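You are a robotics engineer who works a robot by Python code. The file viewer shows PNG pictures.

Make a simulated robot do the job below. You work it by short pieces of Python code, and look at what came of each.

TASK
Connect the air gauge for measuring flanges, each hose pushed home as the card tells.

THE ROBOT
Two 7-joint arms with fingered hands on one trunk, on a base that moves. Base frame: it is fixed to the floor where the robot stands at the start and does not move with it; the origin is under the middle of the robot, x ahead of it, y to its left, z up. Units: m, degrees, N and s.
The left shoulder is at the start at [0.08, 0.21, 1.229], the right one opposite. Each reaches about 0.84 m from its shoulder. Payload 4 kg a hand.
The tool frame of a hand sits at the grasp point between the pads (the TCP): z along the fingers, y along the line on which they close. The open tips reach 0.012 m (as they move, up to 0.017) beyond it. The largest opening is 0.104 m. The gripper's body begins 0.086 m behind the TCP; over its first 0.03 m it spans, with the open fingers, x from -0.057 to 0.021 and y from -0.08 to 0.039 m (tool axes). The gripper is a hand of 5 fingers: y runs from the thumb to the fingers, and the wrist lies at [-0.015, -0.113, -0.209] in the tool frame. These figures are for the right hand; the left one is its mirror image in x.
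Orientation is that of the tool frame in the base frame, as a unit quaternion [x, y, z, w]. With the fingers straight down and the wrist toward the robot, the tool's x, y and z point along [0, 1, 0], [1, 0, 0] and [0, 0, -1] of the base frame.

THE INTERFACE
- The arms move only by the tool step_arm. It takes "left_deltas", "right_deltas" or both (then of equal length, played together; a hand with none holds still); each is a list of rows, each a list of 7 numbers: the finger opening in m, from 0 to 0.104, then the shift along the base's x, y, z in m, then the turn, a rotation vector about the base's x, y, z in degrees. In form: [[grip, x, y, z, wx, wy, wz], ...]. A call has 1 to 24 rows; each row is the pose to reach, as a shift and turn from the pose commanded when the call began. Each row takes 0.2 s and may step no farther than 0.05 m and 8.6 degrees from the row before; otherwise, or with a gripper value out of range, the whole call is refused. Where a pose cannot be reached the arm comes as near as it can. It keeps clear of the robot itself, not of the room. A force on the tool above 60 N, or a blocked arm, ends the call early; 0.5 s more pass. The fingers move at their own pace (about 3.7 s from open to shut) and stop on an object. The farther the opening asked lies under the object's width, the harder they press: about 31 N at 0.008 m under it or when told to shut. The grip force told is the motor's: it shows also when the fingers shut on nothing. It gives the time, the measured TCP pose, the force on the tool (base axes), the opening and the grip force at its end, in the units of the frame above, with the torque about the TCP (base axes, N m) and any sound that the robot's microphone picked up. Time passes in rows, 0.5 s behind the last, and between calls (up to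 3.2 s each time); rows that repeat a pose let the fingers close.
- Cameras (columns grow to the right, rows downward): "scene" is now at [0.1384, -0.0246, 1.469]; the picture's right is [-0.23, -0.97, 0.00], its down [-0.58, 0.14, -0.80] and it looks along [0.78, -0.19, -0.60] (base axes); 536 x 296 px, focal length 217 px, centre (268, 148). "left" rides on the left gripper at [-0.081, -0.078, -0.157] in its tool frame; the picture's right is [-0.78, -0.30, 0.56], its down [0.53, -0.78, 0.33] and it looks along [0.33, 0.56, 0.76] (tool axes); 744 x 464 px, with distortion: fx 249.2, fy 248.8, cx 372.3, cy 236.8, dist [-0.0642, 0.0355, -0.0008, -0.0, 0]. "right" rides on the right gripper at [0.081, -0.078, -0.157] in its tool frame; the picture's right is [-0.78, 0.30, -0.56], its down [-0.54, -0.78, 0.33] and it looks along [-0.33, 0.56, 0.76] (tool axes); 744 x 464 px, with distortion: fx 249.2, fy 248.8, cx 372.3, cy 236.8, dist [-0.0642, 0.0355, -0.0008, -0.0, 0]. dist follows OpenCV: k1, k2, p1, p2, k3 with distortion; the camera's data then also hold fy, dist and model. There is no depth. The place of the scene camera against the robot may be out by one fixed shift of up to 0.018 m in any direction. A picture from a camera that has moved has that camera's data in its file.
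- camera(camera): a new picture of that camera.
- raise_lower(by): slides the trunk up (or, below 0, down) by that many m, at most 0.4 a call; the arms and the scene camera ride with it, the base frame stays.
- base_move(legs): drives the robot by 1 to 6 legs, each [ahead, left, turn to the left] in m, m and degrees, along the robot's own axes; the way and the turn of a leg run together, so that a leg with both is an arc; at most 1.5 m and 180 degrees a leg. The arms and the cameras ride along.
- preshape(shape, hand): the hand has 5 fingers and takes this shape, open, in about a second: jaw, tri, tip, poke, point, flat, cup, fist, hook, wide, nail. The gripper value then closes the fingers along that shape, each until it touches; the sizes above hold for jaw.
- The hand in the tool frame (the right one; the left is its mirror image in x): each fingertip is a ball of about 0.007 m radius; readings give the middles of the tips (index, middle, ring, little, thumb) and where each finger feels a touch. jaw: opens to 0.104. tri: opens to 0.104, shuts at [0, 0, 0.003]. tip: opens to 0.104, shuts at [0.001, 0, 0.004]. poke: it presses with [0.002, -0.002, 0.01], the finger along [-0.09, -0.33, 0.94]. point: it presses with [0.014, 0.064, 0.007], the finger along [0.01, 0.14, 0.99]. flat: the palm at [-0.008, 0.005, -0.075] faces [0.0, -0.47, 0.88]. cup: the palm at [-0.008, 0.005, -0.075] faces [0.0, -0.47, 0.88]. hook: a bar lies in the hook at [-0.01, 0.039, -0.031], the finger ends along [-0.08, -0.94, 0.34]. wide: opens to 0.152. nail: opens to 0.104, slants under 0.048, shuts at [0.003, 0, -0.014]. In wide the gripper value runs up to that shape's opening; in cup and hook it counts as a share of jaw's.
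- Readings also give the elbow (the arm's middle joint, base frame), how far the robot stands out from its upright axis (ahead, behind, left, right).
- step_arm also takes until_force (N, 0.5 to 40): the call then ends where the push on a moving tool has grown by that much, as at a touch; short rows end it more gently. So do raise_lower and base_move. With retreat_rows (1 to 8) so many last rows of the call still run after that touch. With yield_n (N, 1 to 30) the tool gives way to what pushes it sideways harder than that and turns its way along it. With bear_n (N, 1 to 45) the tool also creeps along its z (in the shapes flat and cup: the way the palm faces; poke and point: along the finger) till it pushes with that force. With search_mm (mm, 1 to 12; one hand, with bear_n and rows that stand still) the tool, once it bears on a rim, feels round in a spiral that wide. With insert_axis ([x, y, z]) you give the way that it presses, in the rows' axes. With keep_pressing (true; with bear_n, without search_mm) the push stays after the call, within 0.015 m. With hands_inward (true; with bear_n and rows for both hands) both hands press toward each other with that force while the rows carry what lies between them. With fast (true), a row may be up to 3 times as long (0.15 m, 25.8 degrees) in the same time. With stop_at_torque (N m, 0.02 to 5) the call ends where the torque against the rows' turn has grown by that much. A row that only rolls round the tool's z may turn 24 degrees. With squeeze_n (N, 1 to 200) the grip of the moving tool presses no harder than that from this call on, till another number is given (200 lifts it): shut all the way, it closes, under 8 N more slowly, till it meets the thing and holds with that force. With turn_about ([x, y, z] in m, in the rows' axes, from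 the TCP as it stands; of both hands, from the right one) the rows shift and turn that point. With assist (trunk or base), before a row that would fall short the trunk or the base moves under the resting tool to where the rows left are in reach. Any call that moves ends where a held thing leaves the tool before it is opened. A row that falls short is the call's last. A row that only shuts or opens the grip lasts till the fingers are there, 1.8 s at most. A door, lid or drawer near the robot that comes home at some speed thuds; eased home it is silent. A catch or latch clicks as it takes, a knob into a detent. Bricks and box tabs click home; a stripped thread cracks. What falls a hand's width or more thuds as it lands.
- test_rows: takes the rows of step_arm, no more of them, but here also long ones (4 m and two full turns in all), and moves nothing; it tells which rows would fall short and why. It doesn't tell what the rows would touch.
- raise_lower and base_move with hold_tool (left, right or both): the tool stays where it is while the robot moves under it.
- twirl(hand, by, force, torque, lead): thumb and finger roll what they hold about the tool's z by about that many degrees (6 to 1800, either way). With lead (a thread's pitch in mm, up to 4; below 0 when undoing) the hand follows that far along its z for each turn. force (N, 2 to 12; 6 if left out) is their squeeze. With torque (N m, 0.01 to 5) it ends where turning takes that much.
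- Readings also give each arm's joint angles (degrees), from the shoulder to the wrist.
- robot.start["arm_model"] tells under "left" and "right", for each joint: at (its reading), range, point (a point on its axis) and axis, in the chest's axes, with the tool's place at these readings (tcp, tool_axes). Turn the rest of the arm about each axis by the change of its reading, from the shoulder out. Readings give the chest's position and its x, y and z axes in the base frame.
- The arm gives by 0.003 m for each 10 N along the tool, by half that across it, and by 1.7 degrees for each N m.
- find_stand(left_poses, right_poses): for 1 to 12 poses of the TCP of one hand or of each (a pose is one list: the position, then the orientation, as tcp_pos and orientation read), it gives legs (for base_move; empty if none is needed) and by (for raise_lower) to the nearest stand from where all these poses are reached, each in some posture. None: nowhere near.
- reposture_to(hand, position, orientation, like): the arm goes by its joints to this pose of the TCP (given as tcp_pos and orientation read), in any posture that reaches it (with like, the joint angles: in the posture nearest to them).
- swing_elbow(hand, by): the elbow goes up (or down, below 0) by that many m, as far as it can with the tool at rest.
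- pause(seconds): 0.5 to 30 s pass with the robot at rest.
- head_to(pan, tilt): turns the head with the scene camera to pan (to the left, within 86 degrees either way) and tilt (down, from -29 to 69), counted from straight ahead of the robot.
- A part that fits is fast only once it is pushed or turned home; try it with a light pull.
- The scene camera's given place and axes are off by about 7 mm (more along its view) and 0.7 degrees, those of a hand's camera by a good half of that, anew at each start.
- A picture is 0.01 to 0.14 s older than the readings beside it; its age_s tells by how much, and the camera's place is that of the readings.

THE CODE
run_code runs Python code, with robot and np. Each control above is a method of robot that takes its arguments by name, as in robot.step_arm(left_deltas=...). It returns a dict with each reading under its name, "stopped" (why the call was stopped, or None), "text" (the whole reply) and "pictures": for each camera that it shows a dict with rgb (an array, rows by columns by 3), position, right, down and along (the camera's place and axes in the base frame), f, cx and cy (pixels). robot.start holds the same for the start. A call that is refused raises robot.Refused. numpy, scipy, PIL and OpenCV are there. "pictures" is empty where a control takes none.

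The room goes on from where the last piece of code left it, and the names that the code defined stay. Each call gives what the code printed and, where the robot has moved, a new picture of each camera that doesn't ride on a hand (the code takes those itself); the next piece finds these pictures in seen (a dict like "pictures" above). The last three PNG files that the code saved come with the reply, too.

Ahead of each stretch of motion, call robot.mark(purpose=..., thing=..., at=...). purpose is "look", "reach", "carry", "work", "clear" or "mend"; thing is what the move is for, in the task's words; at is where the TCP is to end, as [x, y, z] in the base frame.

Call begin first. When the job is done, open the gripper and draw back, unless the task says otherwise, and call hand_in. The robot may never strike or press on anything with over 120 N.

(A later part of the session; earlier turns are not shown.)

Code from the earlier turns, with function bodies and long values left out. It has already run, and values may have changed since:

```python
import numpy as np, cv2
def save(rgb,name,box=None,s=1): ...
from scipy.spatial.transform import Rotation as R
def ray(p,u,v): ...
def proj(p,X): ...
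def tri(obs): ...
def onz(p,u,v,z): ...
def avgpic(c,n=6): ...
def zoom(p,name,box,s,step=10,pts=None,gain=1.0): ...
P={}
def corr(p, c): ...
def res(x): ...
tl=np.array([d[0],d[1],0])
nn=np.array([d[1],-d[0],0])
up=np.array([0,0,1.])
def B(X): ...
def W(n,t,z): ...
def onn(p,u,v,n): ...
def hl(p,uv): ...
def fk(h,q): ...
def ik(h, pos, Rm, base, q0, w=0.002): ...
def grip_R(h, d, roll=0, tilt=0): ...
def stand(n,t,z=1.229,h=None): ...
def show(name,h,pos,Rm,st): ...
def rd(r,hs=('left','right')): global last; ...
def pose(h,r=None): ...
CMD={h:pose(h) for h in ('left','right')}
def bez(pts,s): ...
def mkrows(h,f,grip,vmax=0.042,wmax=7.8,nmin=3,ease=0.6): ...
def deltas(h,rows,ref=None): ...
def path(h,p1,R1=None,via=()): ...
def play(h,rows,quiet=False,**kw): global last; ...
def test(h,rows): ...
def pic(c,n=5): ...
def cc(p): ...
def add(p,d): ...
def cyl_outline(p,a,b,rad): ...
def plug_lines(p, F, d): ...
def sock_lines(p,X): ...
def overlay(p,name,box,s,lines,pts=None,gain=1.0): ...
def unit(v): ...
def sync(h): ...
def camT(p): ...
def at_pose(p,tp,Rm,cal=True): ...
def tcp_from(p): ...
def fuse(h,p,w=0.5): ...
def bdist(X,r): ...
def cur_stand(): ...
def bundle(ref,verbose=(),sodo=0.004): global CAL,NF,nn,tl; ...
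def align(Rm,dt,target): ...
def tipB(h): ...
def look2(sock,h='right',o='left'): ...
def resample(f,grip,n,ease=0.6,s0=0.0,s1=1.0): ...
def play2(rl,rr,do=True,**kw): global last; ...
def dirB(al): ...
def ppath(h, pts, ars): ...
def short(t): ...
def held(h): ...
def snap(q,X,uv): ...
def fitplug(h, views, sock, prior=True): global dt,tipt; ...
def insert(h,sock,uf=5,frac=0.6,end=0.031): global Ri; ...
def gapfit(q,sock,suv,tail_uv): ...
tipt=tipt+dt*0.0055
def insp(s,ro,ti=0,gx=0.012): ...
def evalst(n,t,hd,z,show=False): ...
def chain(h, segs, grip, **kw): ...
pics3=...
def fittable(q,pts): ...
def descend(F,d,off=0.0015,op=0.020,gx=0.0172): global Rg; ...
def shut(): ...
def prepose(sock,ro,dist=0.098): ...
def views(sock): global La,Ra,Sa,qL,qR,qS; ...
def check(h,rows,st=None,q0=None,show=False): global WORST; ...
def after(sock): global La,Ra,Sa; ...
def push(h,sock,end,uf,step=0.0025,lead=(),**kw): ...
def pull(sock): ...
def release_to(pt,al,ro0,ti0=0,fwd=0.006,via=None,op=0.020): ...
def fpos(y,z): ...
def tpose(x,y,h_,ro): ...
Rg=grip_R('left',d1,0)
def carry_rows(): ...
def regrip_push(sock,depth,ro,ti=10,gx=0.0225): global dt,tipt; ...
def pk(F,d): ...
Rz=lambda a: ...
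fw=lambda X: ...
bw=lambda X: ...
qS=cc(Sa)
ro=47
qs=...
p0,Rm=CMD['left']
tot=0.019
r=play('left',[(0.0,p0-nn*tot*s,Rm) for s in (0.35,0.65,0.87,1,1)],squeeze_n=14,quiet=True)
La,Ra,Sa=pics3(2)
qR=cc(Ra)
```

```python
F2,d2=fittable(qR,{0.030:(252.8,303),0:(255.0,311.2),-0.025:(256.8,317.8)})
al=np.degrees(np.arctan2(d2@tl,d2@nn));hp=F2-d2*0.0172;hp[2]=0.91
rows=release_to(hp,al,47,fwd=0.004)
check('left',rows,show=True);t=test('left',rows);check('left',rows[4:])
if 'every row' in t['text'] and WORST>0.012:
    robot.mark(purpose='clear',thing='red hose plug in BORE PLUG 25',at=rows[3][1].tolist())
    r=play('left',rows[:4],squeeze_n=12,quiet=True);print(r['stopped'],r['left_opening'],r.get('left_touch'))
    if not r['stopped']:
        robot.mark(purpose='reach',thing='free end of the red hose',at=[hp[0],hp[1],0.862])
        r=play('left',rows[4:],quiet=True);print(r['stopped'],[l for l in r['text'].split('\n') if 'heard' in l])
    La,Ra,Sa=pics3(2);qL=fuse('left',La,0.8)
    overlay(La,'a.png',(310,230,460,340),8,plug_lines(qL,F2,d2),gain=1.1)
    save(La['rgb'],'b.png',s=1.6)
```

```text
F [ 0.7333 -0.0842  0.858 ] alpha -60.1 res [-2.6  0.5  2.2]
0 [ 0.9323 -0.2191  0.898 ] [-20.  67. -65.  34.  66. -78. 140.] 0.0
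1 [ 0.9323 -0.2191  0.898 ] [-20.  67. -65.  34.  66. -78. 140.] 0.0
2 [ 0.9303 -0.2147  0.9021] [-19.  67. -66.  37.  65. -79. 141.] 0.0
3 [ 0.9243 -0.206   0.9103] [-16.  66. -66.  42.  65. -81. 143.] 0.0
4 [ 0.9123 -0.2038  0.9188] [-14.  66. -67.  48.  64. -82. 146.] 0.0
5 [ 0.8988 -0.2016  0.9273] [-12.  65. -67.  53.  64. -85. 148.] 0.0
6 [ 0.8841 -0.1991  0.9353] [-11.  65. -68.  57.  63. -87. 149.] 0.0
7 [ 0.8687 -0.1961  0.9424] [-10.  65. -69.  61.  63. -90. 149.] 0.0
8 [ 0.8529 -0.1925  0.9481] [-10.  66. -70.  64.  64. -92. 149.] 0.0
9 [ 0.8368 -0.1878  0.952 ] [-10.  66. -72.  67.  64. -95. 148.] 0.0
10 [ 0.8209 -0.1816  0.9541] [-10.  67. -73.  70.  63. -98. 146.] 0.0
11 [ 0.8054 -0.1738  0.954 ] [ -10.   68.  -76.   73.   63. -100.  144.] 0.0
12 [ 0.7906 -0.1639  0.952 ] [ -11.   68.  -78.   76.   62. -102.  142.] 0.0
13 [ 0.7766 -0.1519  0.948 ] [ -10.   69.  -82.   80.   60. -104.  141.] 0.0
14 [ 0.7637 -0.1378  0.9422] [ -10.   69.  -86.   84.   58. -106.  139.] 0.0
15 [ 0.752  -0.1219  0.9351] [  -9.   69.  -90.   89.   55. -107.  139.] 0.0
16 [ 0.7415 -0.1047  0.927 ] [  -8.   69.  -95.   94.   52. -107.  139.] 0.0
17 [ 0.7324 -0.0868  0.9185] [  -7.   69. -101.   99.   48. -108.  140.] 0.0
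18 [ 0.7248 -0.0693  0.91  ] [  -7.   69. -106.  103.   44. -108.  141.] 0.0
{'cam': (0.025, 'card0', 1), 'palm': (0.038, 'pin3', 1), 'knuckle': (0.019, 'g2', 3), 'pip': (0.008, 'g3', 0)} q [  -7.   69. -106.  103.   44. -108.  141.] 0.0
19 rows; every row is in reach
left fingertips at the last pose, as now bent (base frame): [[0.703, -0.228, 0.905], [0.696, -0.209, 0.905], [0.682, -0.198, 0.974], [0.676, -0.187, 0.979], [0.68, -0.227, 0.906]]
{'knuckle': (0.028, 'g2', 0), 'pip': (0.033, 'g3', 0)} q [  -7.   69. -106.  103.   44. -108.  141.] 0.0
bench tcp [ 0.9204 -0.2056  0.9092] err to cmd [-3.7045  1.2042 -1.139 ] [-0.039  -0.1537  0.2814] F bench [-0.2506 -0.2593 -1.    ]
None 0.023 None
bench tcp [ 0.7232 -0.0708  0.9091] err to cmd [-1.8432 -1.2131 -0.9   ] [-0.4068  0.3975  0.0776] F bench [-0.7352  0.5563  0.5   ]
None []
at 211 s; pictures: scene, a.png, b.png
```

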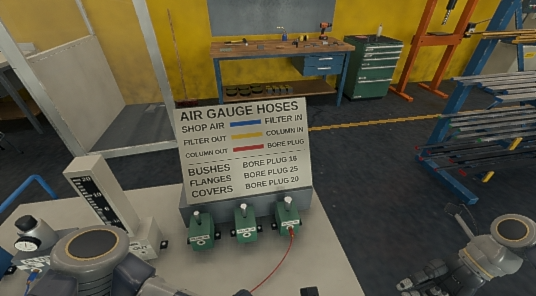

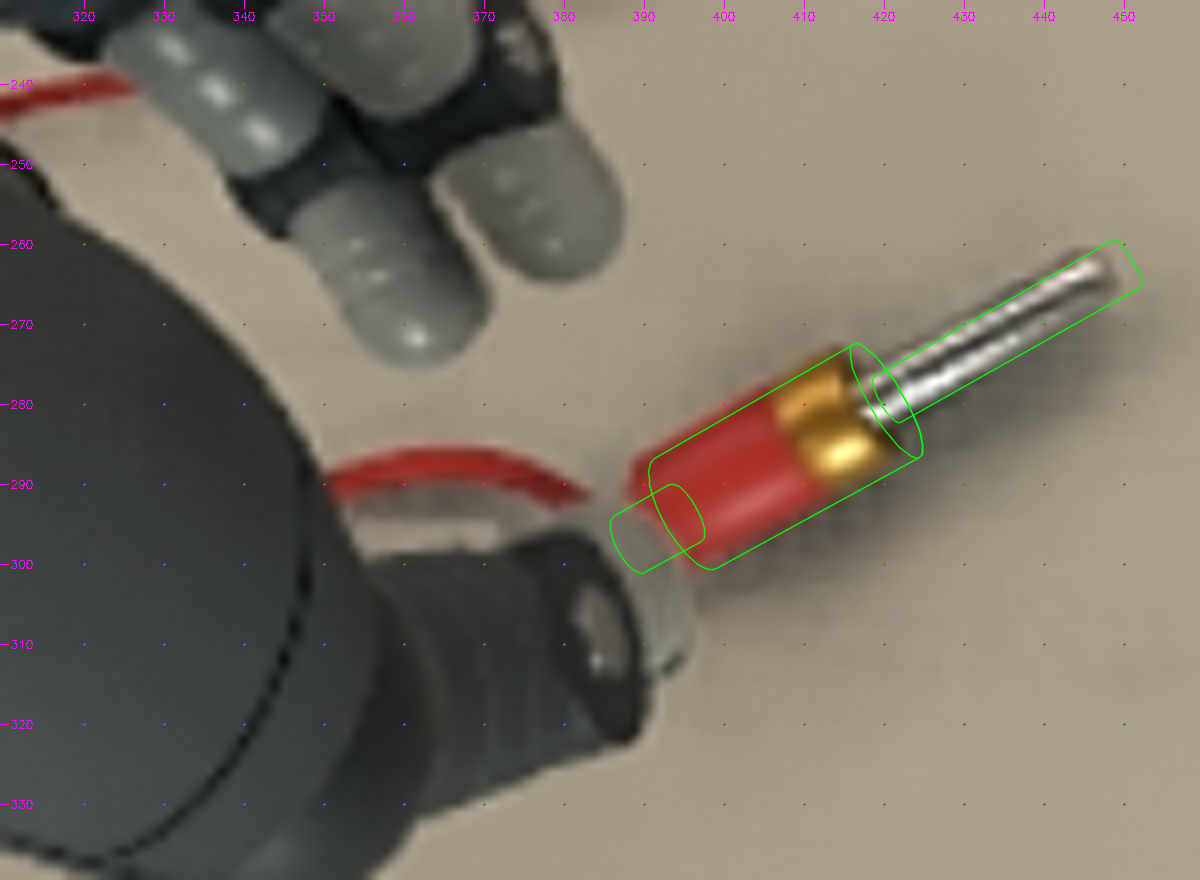

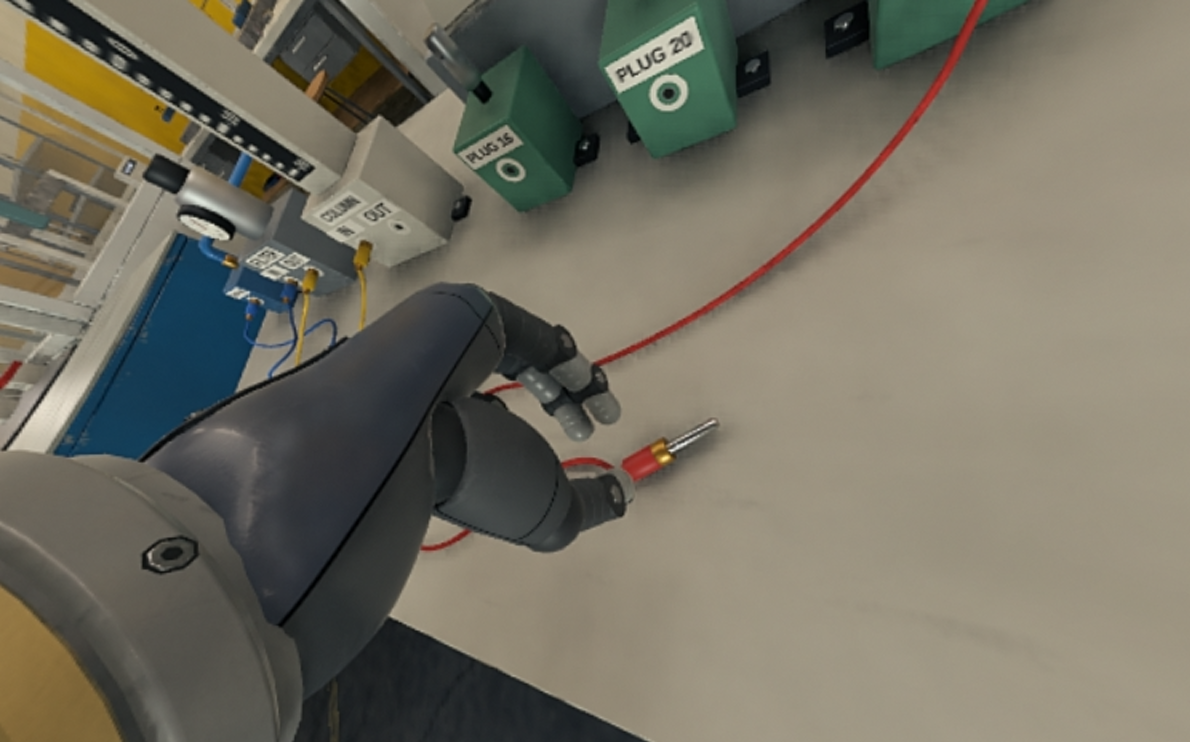

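```python
def descend(F,d,off=0.0015,op=0.020,gx=0.0172,ti=0):
    global Rg
    Rg=grip_R('left',d,2,ti);G=F-d*gx+Rg[:,1]*off
    pa=np.array([G[0],G[1],0.876])
    if CMD['left'][0][2]>0.885:
        play('left',mkrows('left',path('left',pa,Rg,via=[pa+up*0.012]),op,nmin=4),quiet=True)
    r=play('left',mkrows('left',path('left',np.array([G[0],G[1],0.857]),Rg,via=[[G[0],G[1],0.872]]),op,nmin=6,ease=0),until_force=2.5,quiet=True)
    print(r['stopped'],r.get('left_touch'));z=pose('left')[0][2]
    CMD['left']=(np.array([G[0],G[1],z]),Rg)
    return z<0.8645
F,d=fittable(qL,{0.030:(448.0,263.3),0:(417.3,280.0),-0.026:(391.8,294.2)})
G=F-d*0.0175
robot.mark(purpose='reach',thing='free end of the red hose',at=[G[0],G[1],0.862])
ok=descend(F,d,gx=0.0175,ti=2);print(ok)
if ok: print(shut())
La,Ra,Sa=pics3(1);qL=fuse('left',La,0.8)
overlay(La,'a.png',(324,215,474,330),7,plug_lines(qL,F,d),gain=1.1)
al=np.degrees(np.arctan2(d@tl,d@nn));ro=6
p0=CMD['left'][0];pp=prepose('cout',ro,0.105)
f=ppath('left',[p0+up*0.10,pp-nn*0.08+up*0.04-tl*0.03,pp],[(al,2,2),(al*0.9,2,2),(-5,ro,2),(0,ro,2)])
rows=mkrows('left',f,0.0,ease=0.5,vmax=0.035)
check('left',rows,show=True);print(test('left',rows)['text'])
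```

```text
F [ 0.7325 -0.0811  0.858 ] alpha -60.8 res [ 0.8  0.4 -1.2]
bench tcp [ 0.7255 -0.0634  0.8767] err to cmd [0.6156 1.6249 0.7   ] [0.2889 0.3124 0.3082] F bench [ 0.5863  0.1277 -0.2   ]
bench tcp [ 0.7236 -0.0651  0.8619] err to cmd [0. 0. 0.] [0. 0. 0.] F bench [-1.0622  0.1781  3.4   ]
stopped in row 6 (left hand): the force on the tool changed by as much as was asked; the commanded pose now lies on the row's line, as far along as the tool got [[-0.0041, 0.0179, 0.0122], [0.0136, 0.0134, 0.0122], None, None, None]
True
bench tcp [ 0.7233 -0.0657  0.8616] err to cmd [0. 0. 0.] [0. 0. 0.] F bench [ 0.1489 -0.684   3.7   ]
grip 0.0089 11.5 [[-0.008, 0.0065, 0.0037], [0.0068, 0.0063, 0.0039], None, None, [-0.0004, -0.0075, 0.0034]] [[-0.0081, 0.0116, 0.0042], [0.0083, 0.0112, 0.0041], [0.0253, -0.0054, -0.0649], [0.0366, -0.0063, -0.0688], [0.0002, -0.0125, 0.0036]]
True
0 [ 0.7234 -0.0643  0.8717] [  -7.   68. -114.  101.   42. -101.  146.] 0.0
1 [ 0.7241 -0.0602  0.8838] [  -6.   69. -112.  102.   43. -103.  147.] 0.0
2 [ 0.7258 -0.0516  0.8962] [  -4.   70. -111.  104.   45. -105.  148.] 0.0
3 [ 0.7286 -0.0375  0.9079] [  -1.   70. -109.  106.   46. -107.  149.] 0.0
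4 [ 0.7328 -0.0179  0.9179] [   2.   71. -108.  109.   48. -109.  151.] 0.0
5 [0.7386 0.007  0.9257] [   7.   72. -108.  111.   50. -110.  152.] 0.0
6 [0.7461 0.0359 0.9308] [  13.   72. -108.  112.   51. -111.  154.] 0.0
7 [0.7552 0.0673 0.9331] [  20.   73. -108.  113.   52. -111.  154.] 0.0
8 [0.7657 0.0992 0.933 ] [  27.   73. -108.  113.   52. -110.  154.] 0.0
9 [0.7774 0.1297 0.9306] [  32.   74. -108.  112.   53. -108.  153.] 0.0
10 [0.79   0.157  0.9266] [  37.   75. -108.  109.   53. -106.  152.] 0.0
11 [0.8029 0.18   0.9213] [  40.   75. -108.  106.   53. -104.  151.] 0.0
12 [0.8157 0.1978 0.9156] [  42.   75. -108.  102.   53. -103.  149.] 0.0
13 [0.8278 0.2103 0.9098] [  43.   75. -108.   99.   54. -101.  148.] 0.0
14 [0.8384 0.2182 0.9045] [  42.   75. -107.   96.   54. -100.  147.] 0.0
15 [0.8471 0.2224 0.9002] [  42.   74. -107.   93.   54.  -99.  146.] 0.0
{'pip': (0.041, 'bench', 0)} q [  42.   74. -107.   93.   54.  -99.  146.] 0.0
16 rows; every row is in reach
left fingertips at the last pose, as now bent (base frame): [[0.885, 0.047, 0.896], [0.869, 0.051, 0.895], [0.849, 0.046, 0.964], [0.837, 0.048, 0.969], [0.873, 0.027, 0.899]]
every row is in reach
left fingertips at the last pose, as now bent (base frame): [[0.885, 0.047, 0.896], [0.869, 0.051, 0.895], [0.849, 0.046, 0.964], [0.837, 0.048, 0.969], [0.873, 0.027, 0.899]]
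at 217 s; pictures: scene, a.png
```

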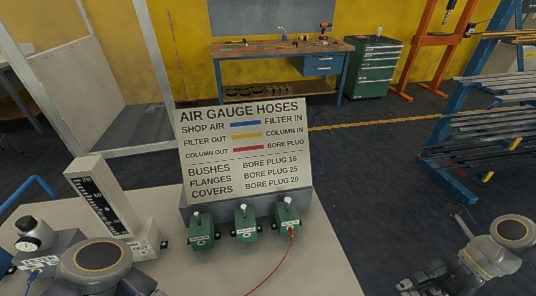

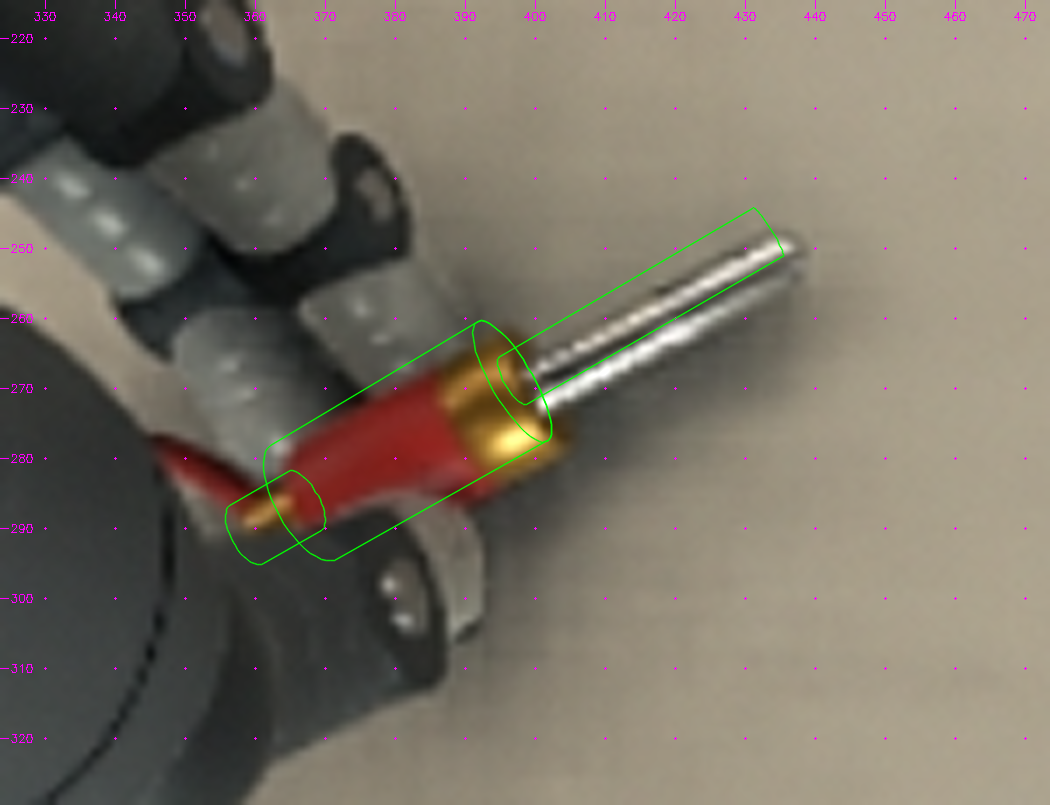

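```python
robot.mark(purpose='carry',thing='red hose plug to COLUMN OUT',at=insp('cout',ro,2,0.02)[0].tolist())
r=play('left',rows,quiet=True);print(r['stopped'],r['left_touch'],r['left_opening'],r['left_joint angles'])
views('cout')
```

```text
bench tcp [0.8467 0.2232 0.8991] err to cmd [-0.2661  0.8545 -1.088 ] [ 0.4445 -0.0968 -0.3405] F bench [-0.3483 -0.2805  0.5   ]
None [[-0.0078, 0.0063, 0.0037], [0.008, 0.008, 0.0044], None, None, [-0.0003, -0.0066, 0.0043]] 0.0089 [41.8, 74.6, -107.8, 93.9, 53.3, -98.8, 146.1]
socket px L 512.1762940304988 202.24073078766875 R [ 99.6661 334.9394] S [142.2244 251.5211]
at 220 s; pictures: scene, a.png, b.png, c.png
```

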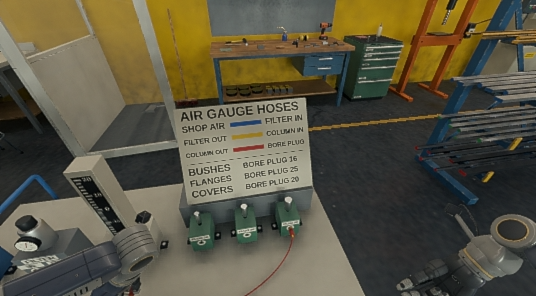

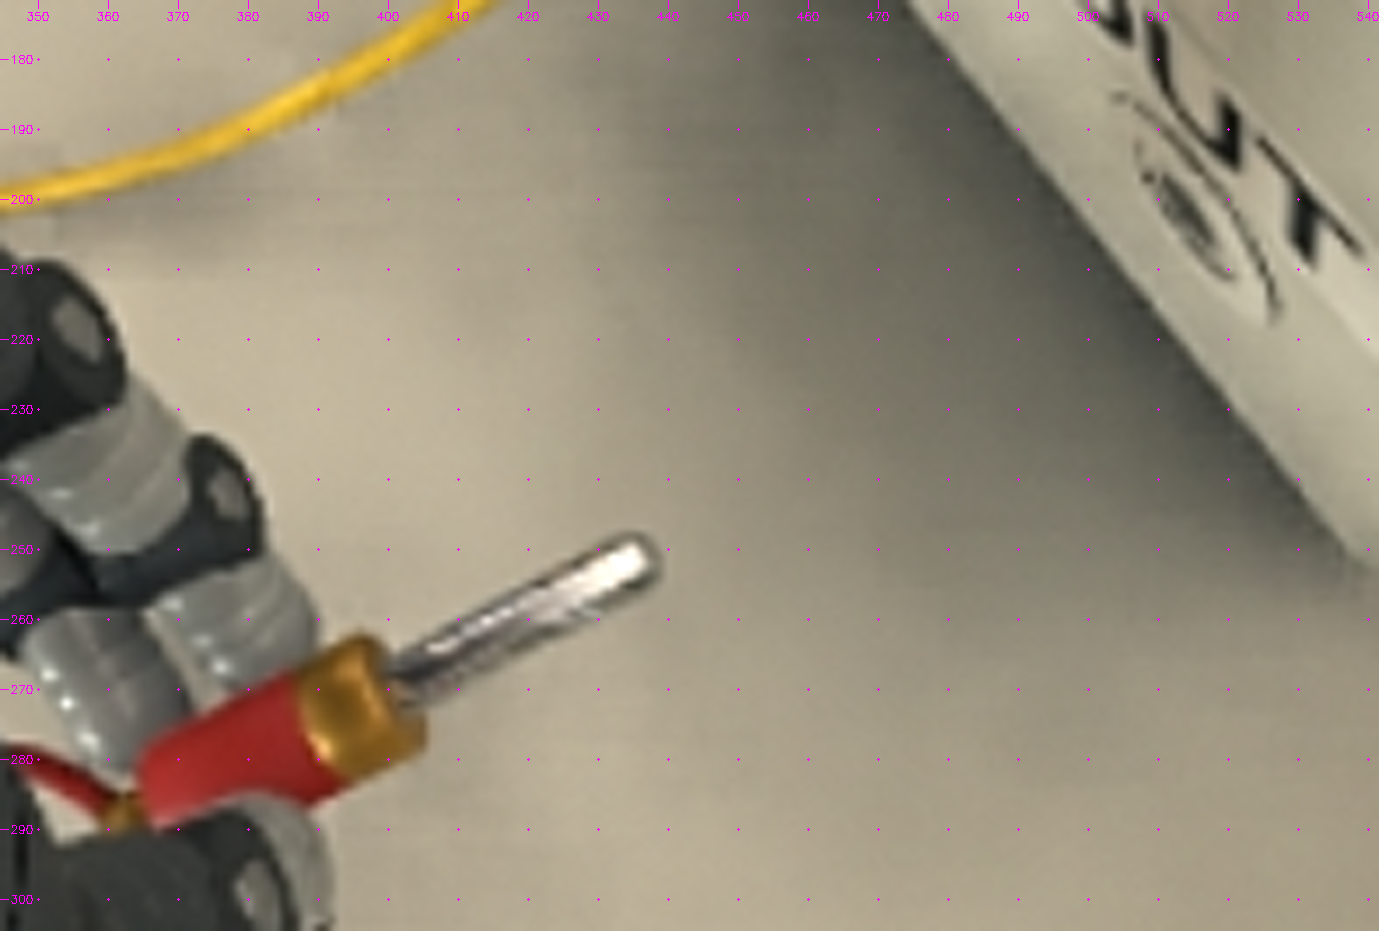

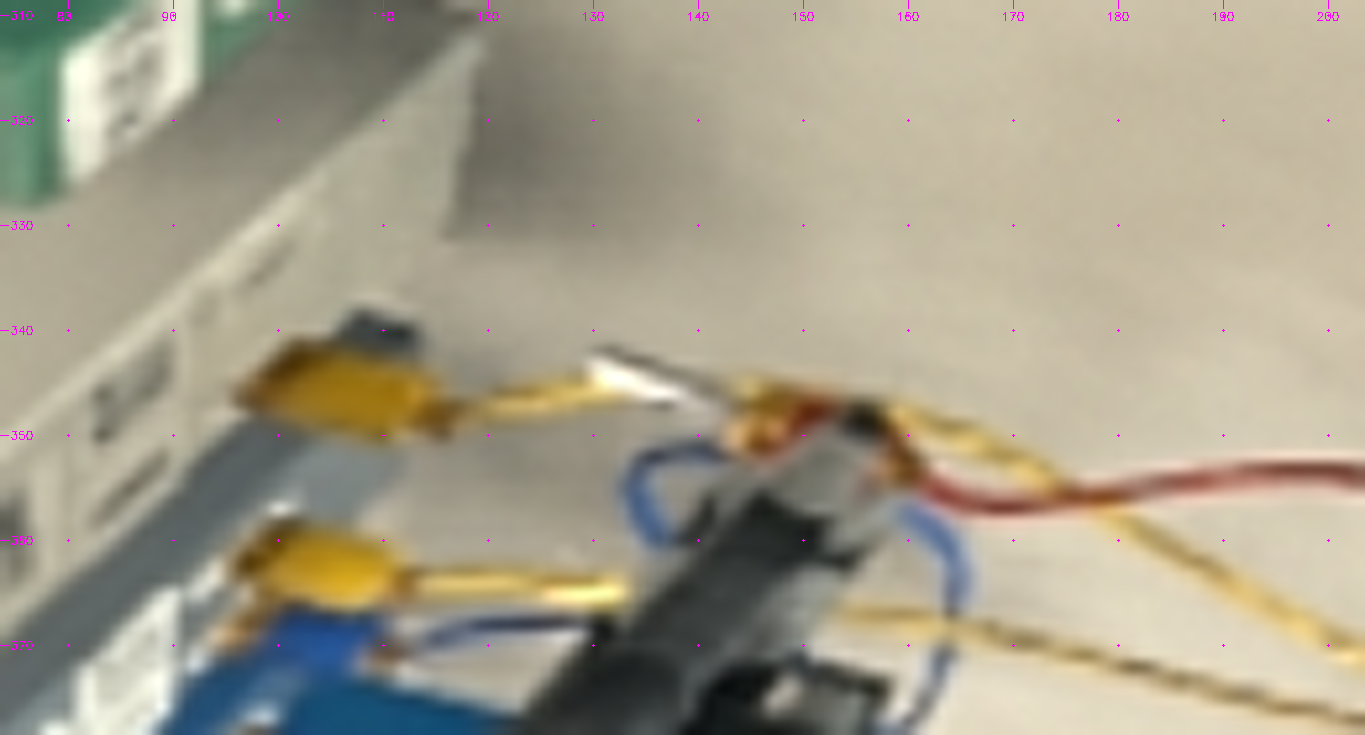

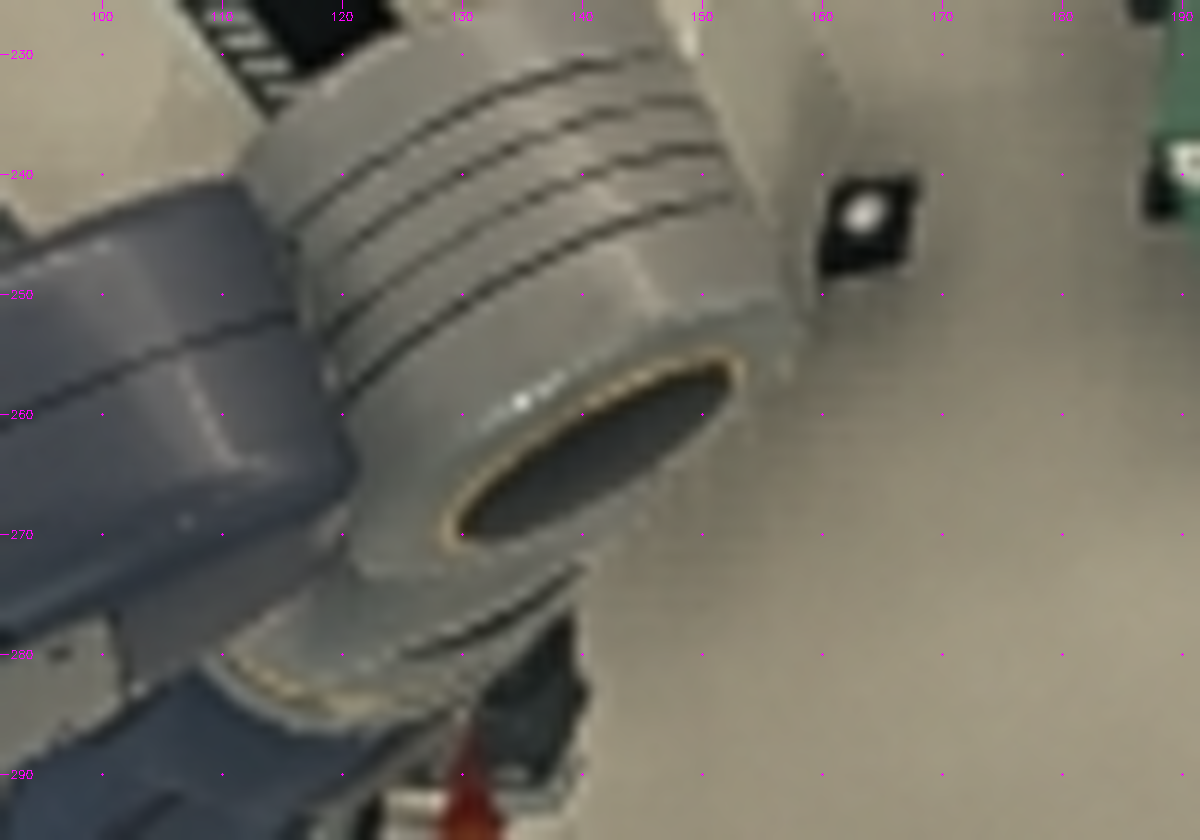

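```python
keep=CMD['left']
qs,F,d=fitplug('left',[(qL,(513.3,202.0),{0.030:(437.7,250.3),0:(400.8,270.0)}),(qR,(98.4,334.0),{0.030:(129.3,342.8),0:(144.2,348.0),-0.035:(161.2,354.0)})],'cout')
qs.append(qS)
overlay(La,'a.png',(350,175,540,300),7,sock_lines(qs[0],P['cout'])+plug_lines(qs[0],F,d),gain=1.1)
overlay(Ra,'b.png',(80,290,180,370),12,plug_lines(qs[1],F,d)+sock_lines(qs[1],P['cout'])+sock_lines(qs[1],P['p1'])+plug_lines(qs[1],P['cin'],nn)[1:],gain=1.1)
save(Ra['rgb'],'c.png',(60,170,330,420),4)
```

```text
cam shift [-0.5751  0.251  -0.0293]
cam shift [-2.8231  0.7692  0.7055]
res [ 0.  -0.2 -0.6  0.5 -0.3 -0.2  0.  -0.4 -1.1 -0.9  0.5  0.2 -0.4  0.6]
tool F [-0.0197 -0.001   0.0059] dir [-0.9989 -0.0351  0.032 ] tip [-0.0496 -0.002   0.0068] | tip-socket [-0.0552 -0.0015 -0.0014] dir bench [ 0.9992 -0.0396  0.0066]
at 220 s; pictures: a.png, b.png, c.png
```

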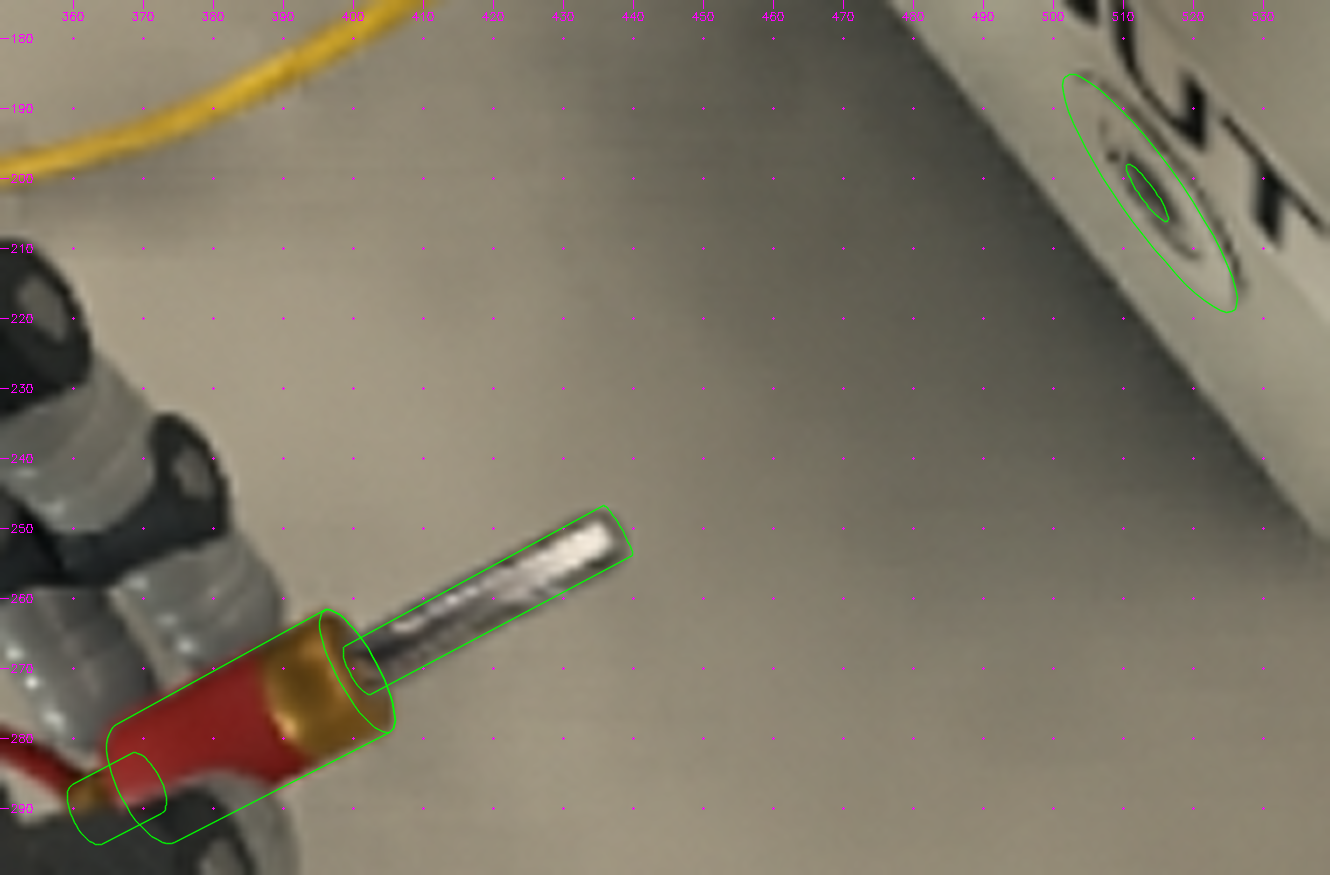

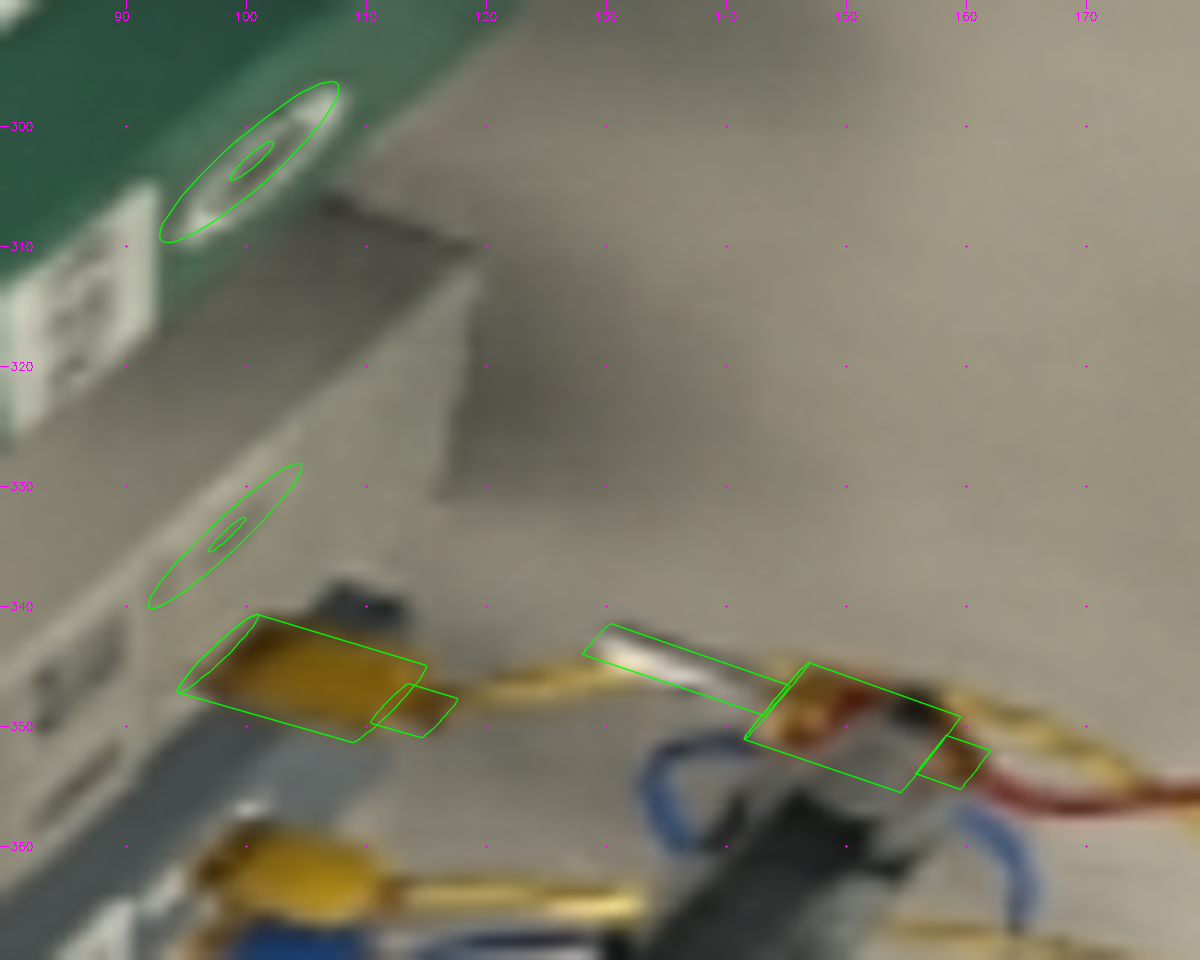

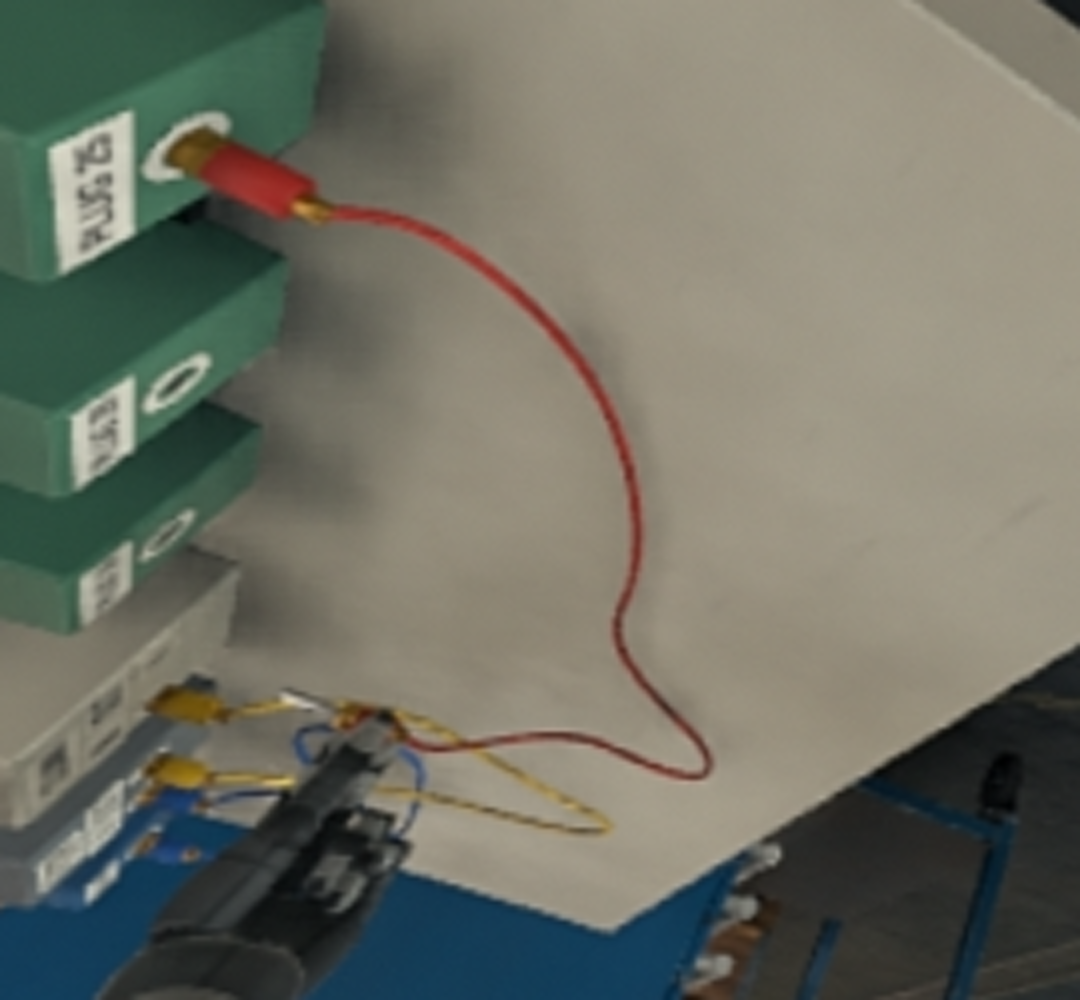

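```python
robot.mark(purpose='work',thing='red hose plug into COLUMN OUT',at=insp('cout',ro,2,0.02)[0].tolist())
r=insert('left','cout',frac=0.9);after('cout')
p0,Rm=CMD['left'];check('left',[(0,p0+nn*0.02,Rm)]);check('left',[(0,p0+nn*0.02,Rm@R.from_euler('y',-5,degrees=True).as_matrix())])
```

```text
stopped: stopped in row 12 (left hand): the force on the tool changed by as much as was asked; the commanded pose now lies on the row's line, as far along as the tool got
time: 224.4
left_tcp_pos: [0.9406, 0.0247, 0.9035]
left_orientation: [0.094, 0.994, -0.05, 0.01]
left_force: [-2.1, 0.0, -1.4]
left_torque: [0.02, 0.05, 0.01]
left_opening: 0.0085
left_gripper_force: 12.3
left_shape: tri
left_fingertips: [[-0.0093, 0.0096, 0.0047], [0.0088, 0.0107, 0.0043], [0.0252, -0.0029, -0.0659], [0.0366, -0.0063, -0.0688], [0.0011, -0.012, 0.0037]]
left_touch: [[-0.0094, 0.0061, 0.0052], [0.0078, 0.0062, 0.0032], -, -, [-0.0001, -0.0076, 0.0048]]
left_joint angles: [33.4, 75.2, -102.7, 76.9, 55.4, -96.7, 138.3]
left_elbow: [0.7582, 0.1917, 1.1976]
left joints allow a turn about the tool's z of: [120.0, -60.0]
trunk travel left (down, up): [-0.645, 0.195]
robot x, y, heading: [0.3811, -0.1353, -10.2]
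stands out: [0.551, 0.27, 0.452, 0.605]
chest position: [0.3847, -0.1367, 1.2704]
chest axes: [[0.9852, -0.1713, -0.0017], [0.1713, 0.9852, 0.0008], [0.0015, -0.0011, 1.0]]
head pan, tilt: [-13.4, 36.6]
stopped in row 12 (left hand): the force on the tool changed by as much as was asked; the commanded pose now lies on the row's line, as far along as the tool got
bench tcp [0.9138 0.2243 0.9035] err to cmd [0. 0. 0.] [0. 0. 0.] F bench [-2.0519 -0.4468 -1.4   ]
tip rel socket [0.0115 0.001  0.0026]
{'cam': (0.04, 'tower', 0), 'wrist': (0.034, 'tower', 0), 'palm': (0.026, 'tower', 0), 'knuckle': (0.004, 'col', 0), 'pip': (0.0, 'col', 0)} q [  30.   75. -102.   70.   56.  -95.  135.] 0.0
{'cam': (0.04, 'tower', 0), 'wrist': (0.044, 'tower', 0), 'palm': (0.035, 'tower', 0), 'knuckle': (0.008, 'col', 0), 'pip': (0.003, 'col', 0)} q [  32.   75. -103.   75.   52.  -93.  141.] 0.0
at 224 s; pictures: scene, a.png, b.png, c.png
```

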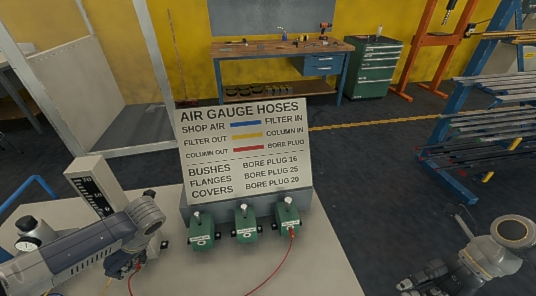

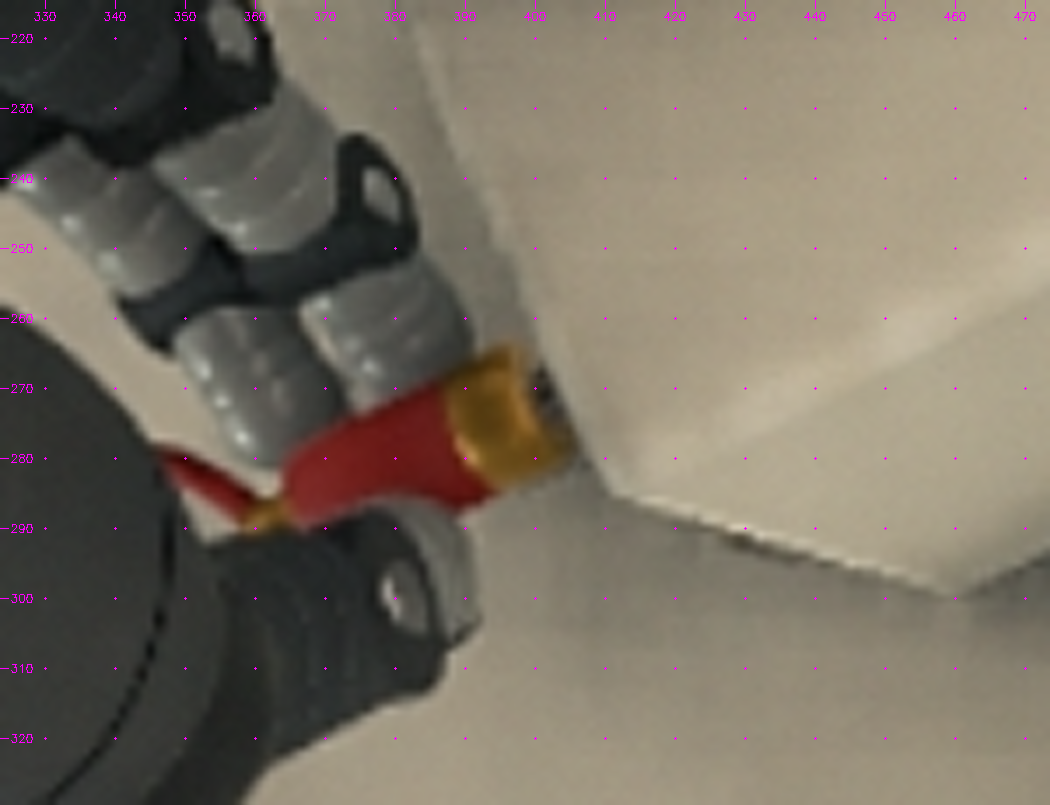

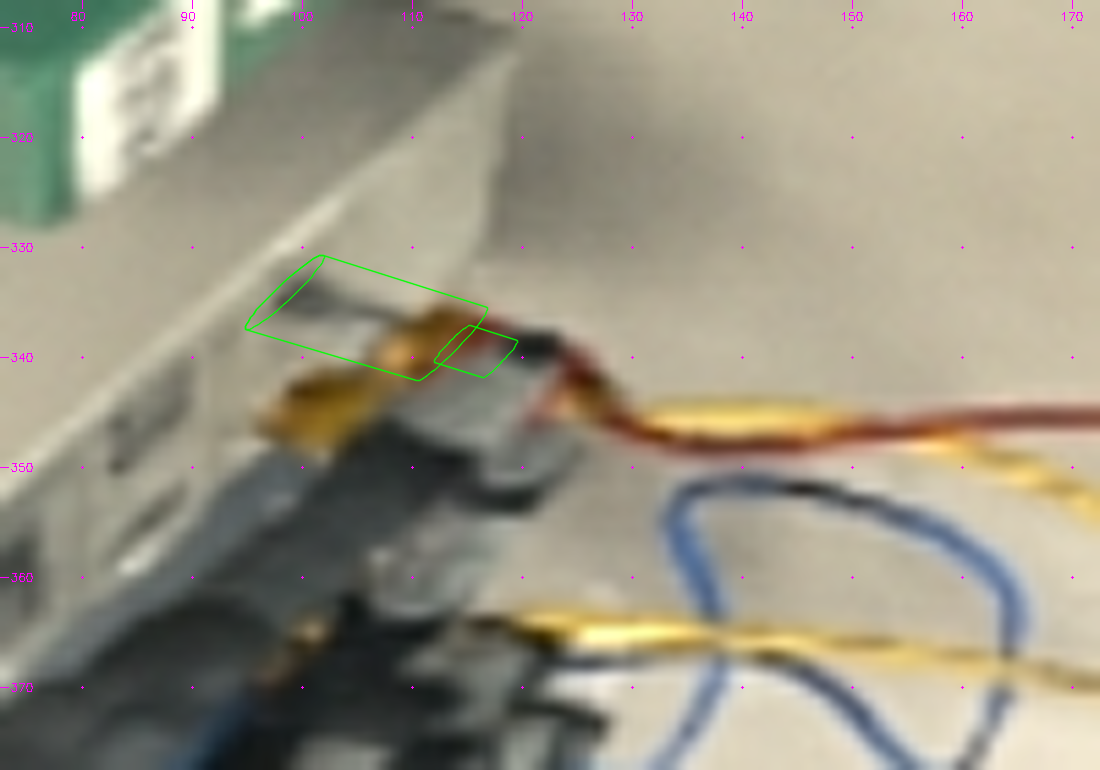

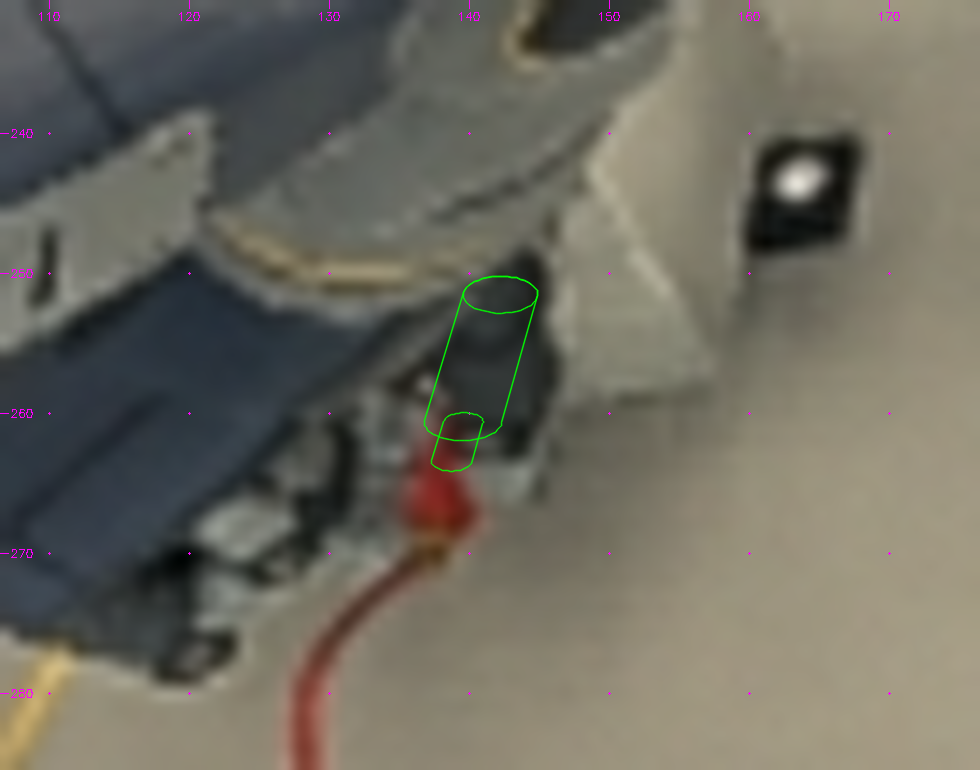

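```python
p0,Rm=CMD['left'];s0=(p0+Rm@tipt-P['cout'])@nn;c=np.array([0,0,0.005])
ss=[0.0005,0.001,0.002,0.0035]+list(np.linspace(0.006,0.043-s0,11))
rows=[]
for i,s in enumerate(ss):
    k=min(1,(i+1)/7);Rk=Rm@R.from_euler('y',-4.5*k,degrees=True).as_matrix()
    rows.append((0.0,p0+Rm@c-Rk@c+nn*s-up*0.0015*min(1,(i+1)/2),Rk))
check('left',rows[-5:-4]);assert 'every row' in test('left',rows)['text']
robot.mark(purpose='work',thing='red hose plug into COLUMN OUT',at=(p0+nn*(0.030-s0)).tolist())
r=play('left',rows,until_force=25,squeeze_n=23)
if r['stopped']:
    pe=rows[-1][1];CMD['left']=(pe+nn*((pose('left')[0]-pe)@nn),rows[-1][2])
print('tip rel socket',tipB('left')-B(P['cout']));after('cout')
```

```text
{'cam': (0.04, 'tower', 0), 'wrist': (0.042, 'tower', 0), 'palm': (0.033, 'tower', 0), 'knuckle': (0.006, 'col', 0), 'pip': (0.002, 'col', 0)} q [  32.   75. -103.   74.   53.  -93.  140.] 0.0
15 rows; every row is in reach
left fingertips at the last pose, as now bent (base frame): [[0.982, 0.025, 0.897], [0.965, 0.029, 0.895], [0.939, 0.026, 0.963], [0.927, 0.026, 0.966], [0.968, 0.006, 0.899]]
stopped: None
time: 227.9
left_tcp_pos: [0.9614, 0.0196, 0.9026]
left_orientation: [0.084, 0.994, -0.053, 0.042]
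left_force: [-19.0, 4.9, 2.3]
left_torque: [0.03, 0.13, 0.14]
left_opening: 0.0062
left_gripper_force: 23.5
left_shape: tri
left_fingertips: [[-0.0077, 0.0092, 0.0031], [0.012, 0.0102, 0.0032], [0.0252, -0.0029, -0.0659], [0.0366, -0.0063, -0.0688], [0.0027, -0.0124, 0.0029]]
left_touch: [[-0.0077, 0.0051, 0.0049], [0.0092, 0.0074, 0.0057], -, -, [0.0025, -0.0069, 0.0041]]
left_joint angles: [31.4, 74.4, -101.5, 72.7, 53.0, -94.3, 138.8]
left_elbow: [0.7623, 0.1828, 1.1937]
left joints allow a turn about the tool's z of: [360.0, -70.0]
trunk travel left (down, up): [-0.645, 0.195]
robot x, y, heading: [0.381, -0.1353, -10.1]
stands out: [0.565, 0.27, 0.443, 0.605]
chest position: [0.3796, -0.1357, 1.2709]
chest axes: [[0.9853, -0.1708, 0.0016], [0.1708, 0.9853, 0.0007], [-0.0017, -0.0004, 1.0]]
head pan, tilt: [-13.4, 36.6]
heard: snap
bench tcp [0.9352 0.2237 0.9026] err to cmd [-9.2918  2.8571  3.2613] [0.183  0.8181 0.4853] F bench [-19.6075   0.7451   2.3   ]
tip rel socket [0.0332 0.0016 0.0049]
at 228 s; pictures: scene, a.png, b.png, c.png
```

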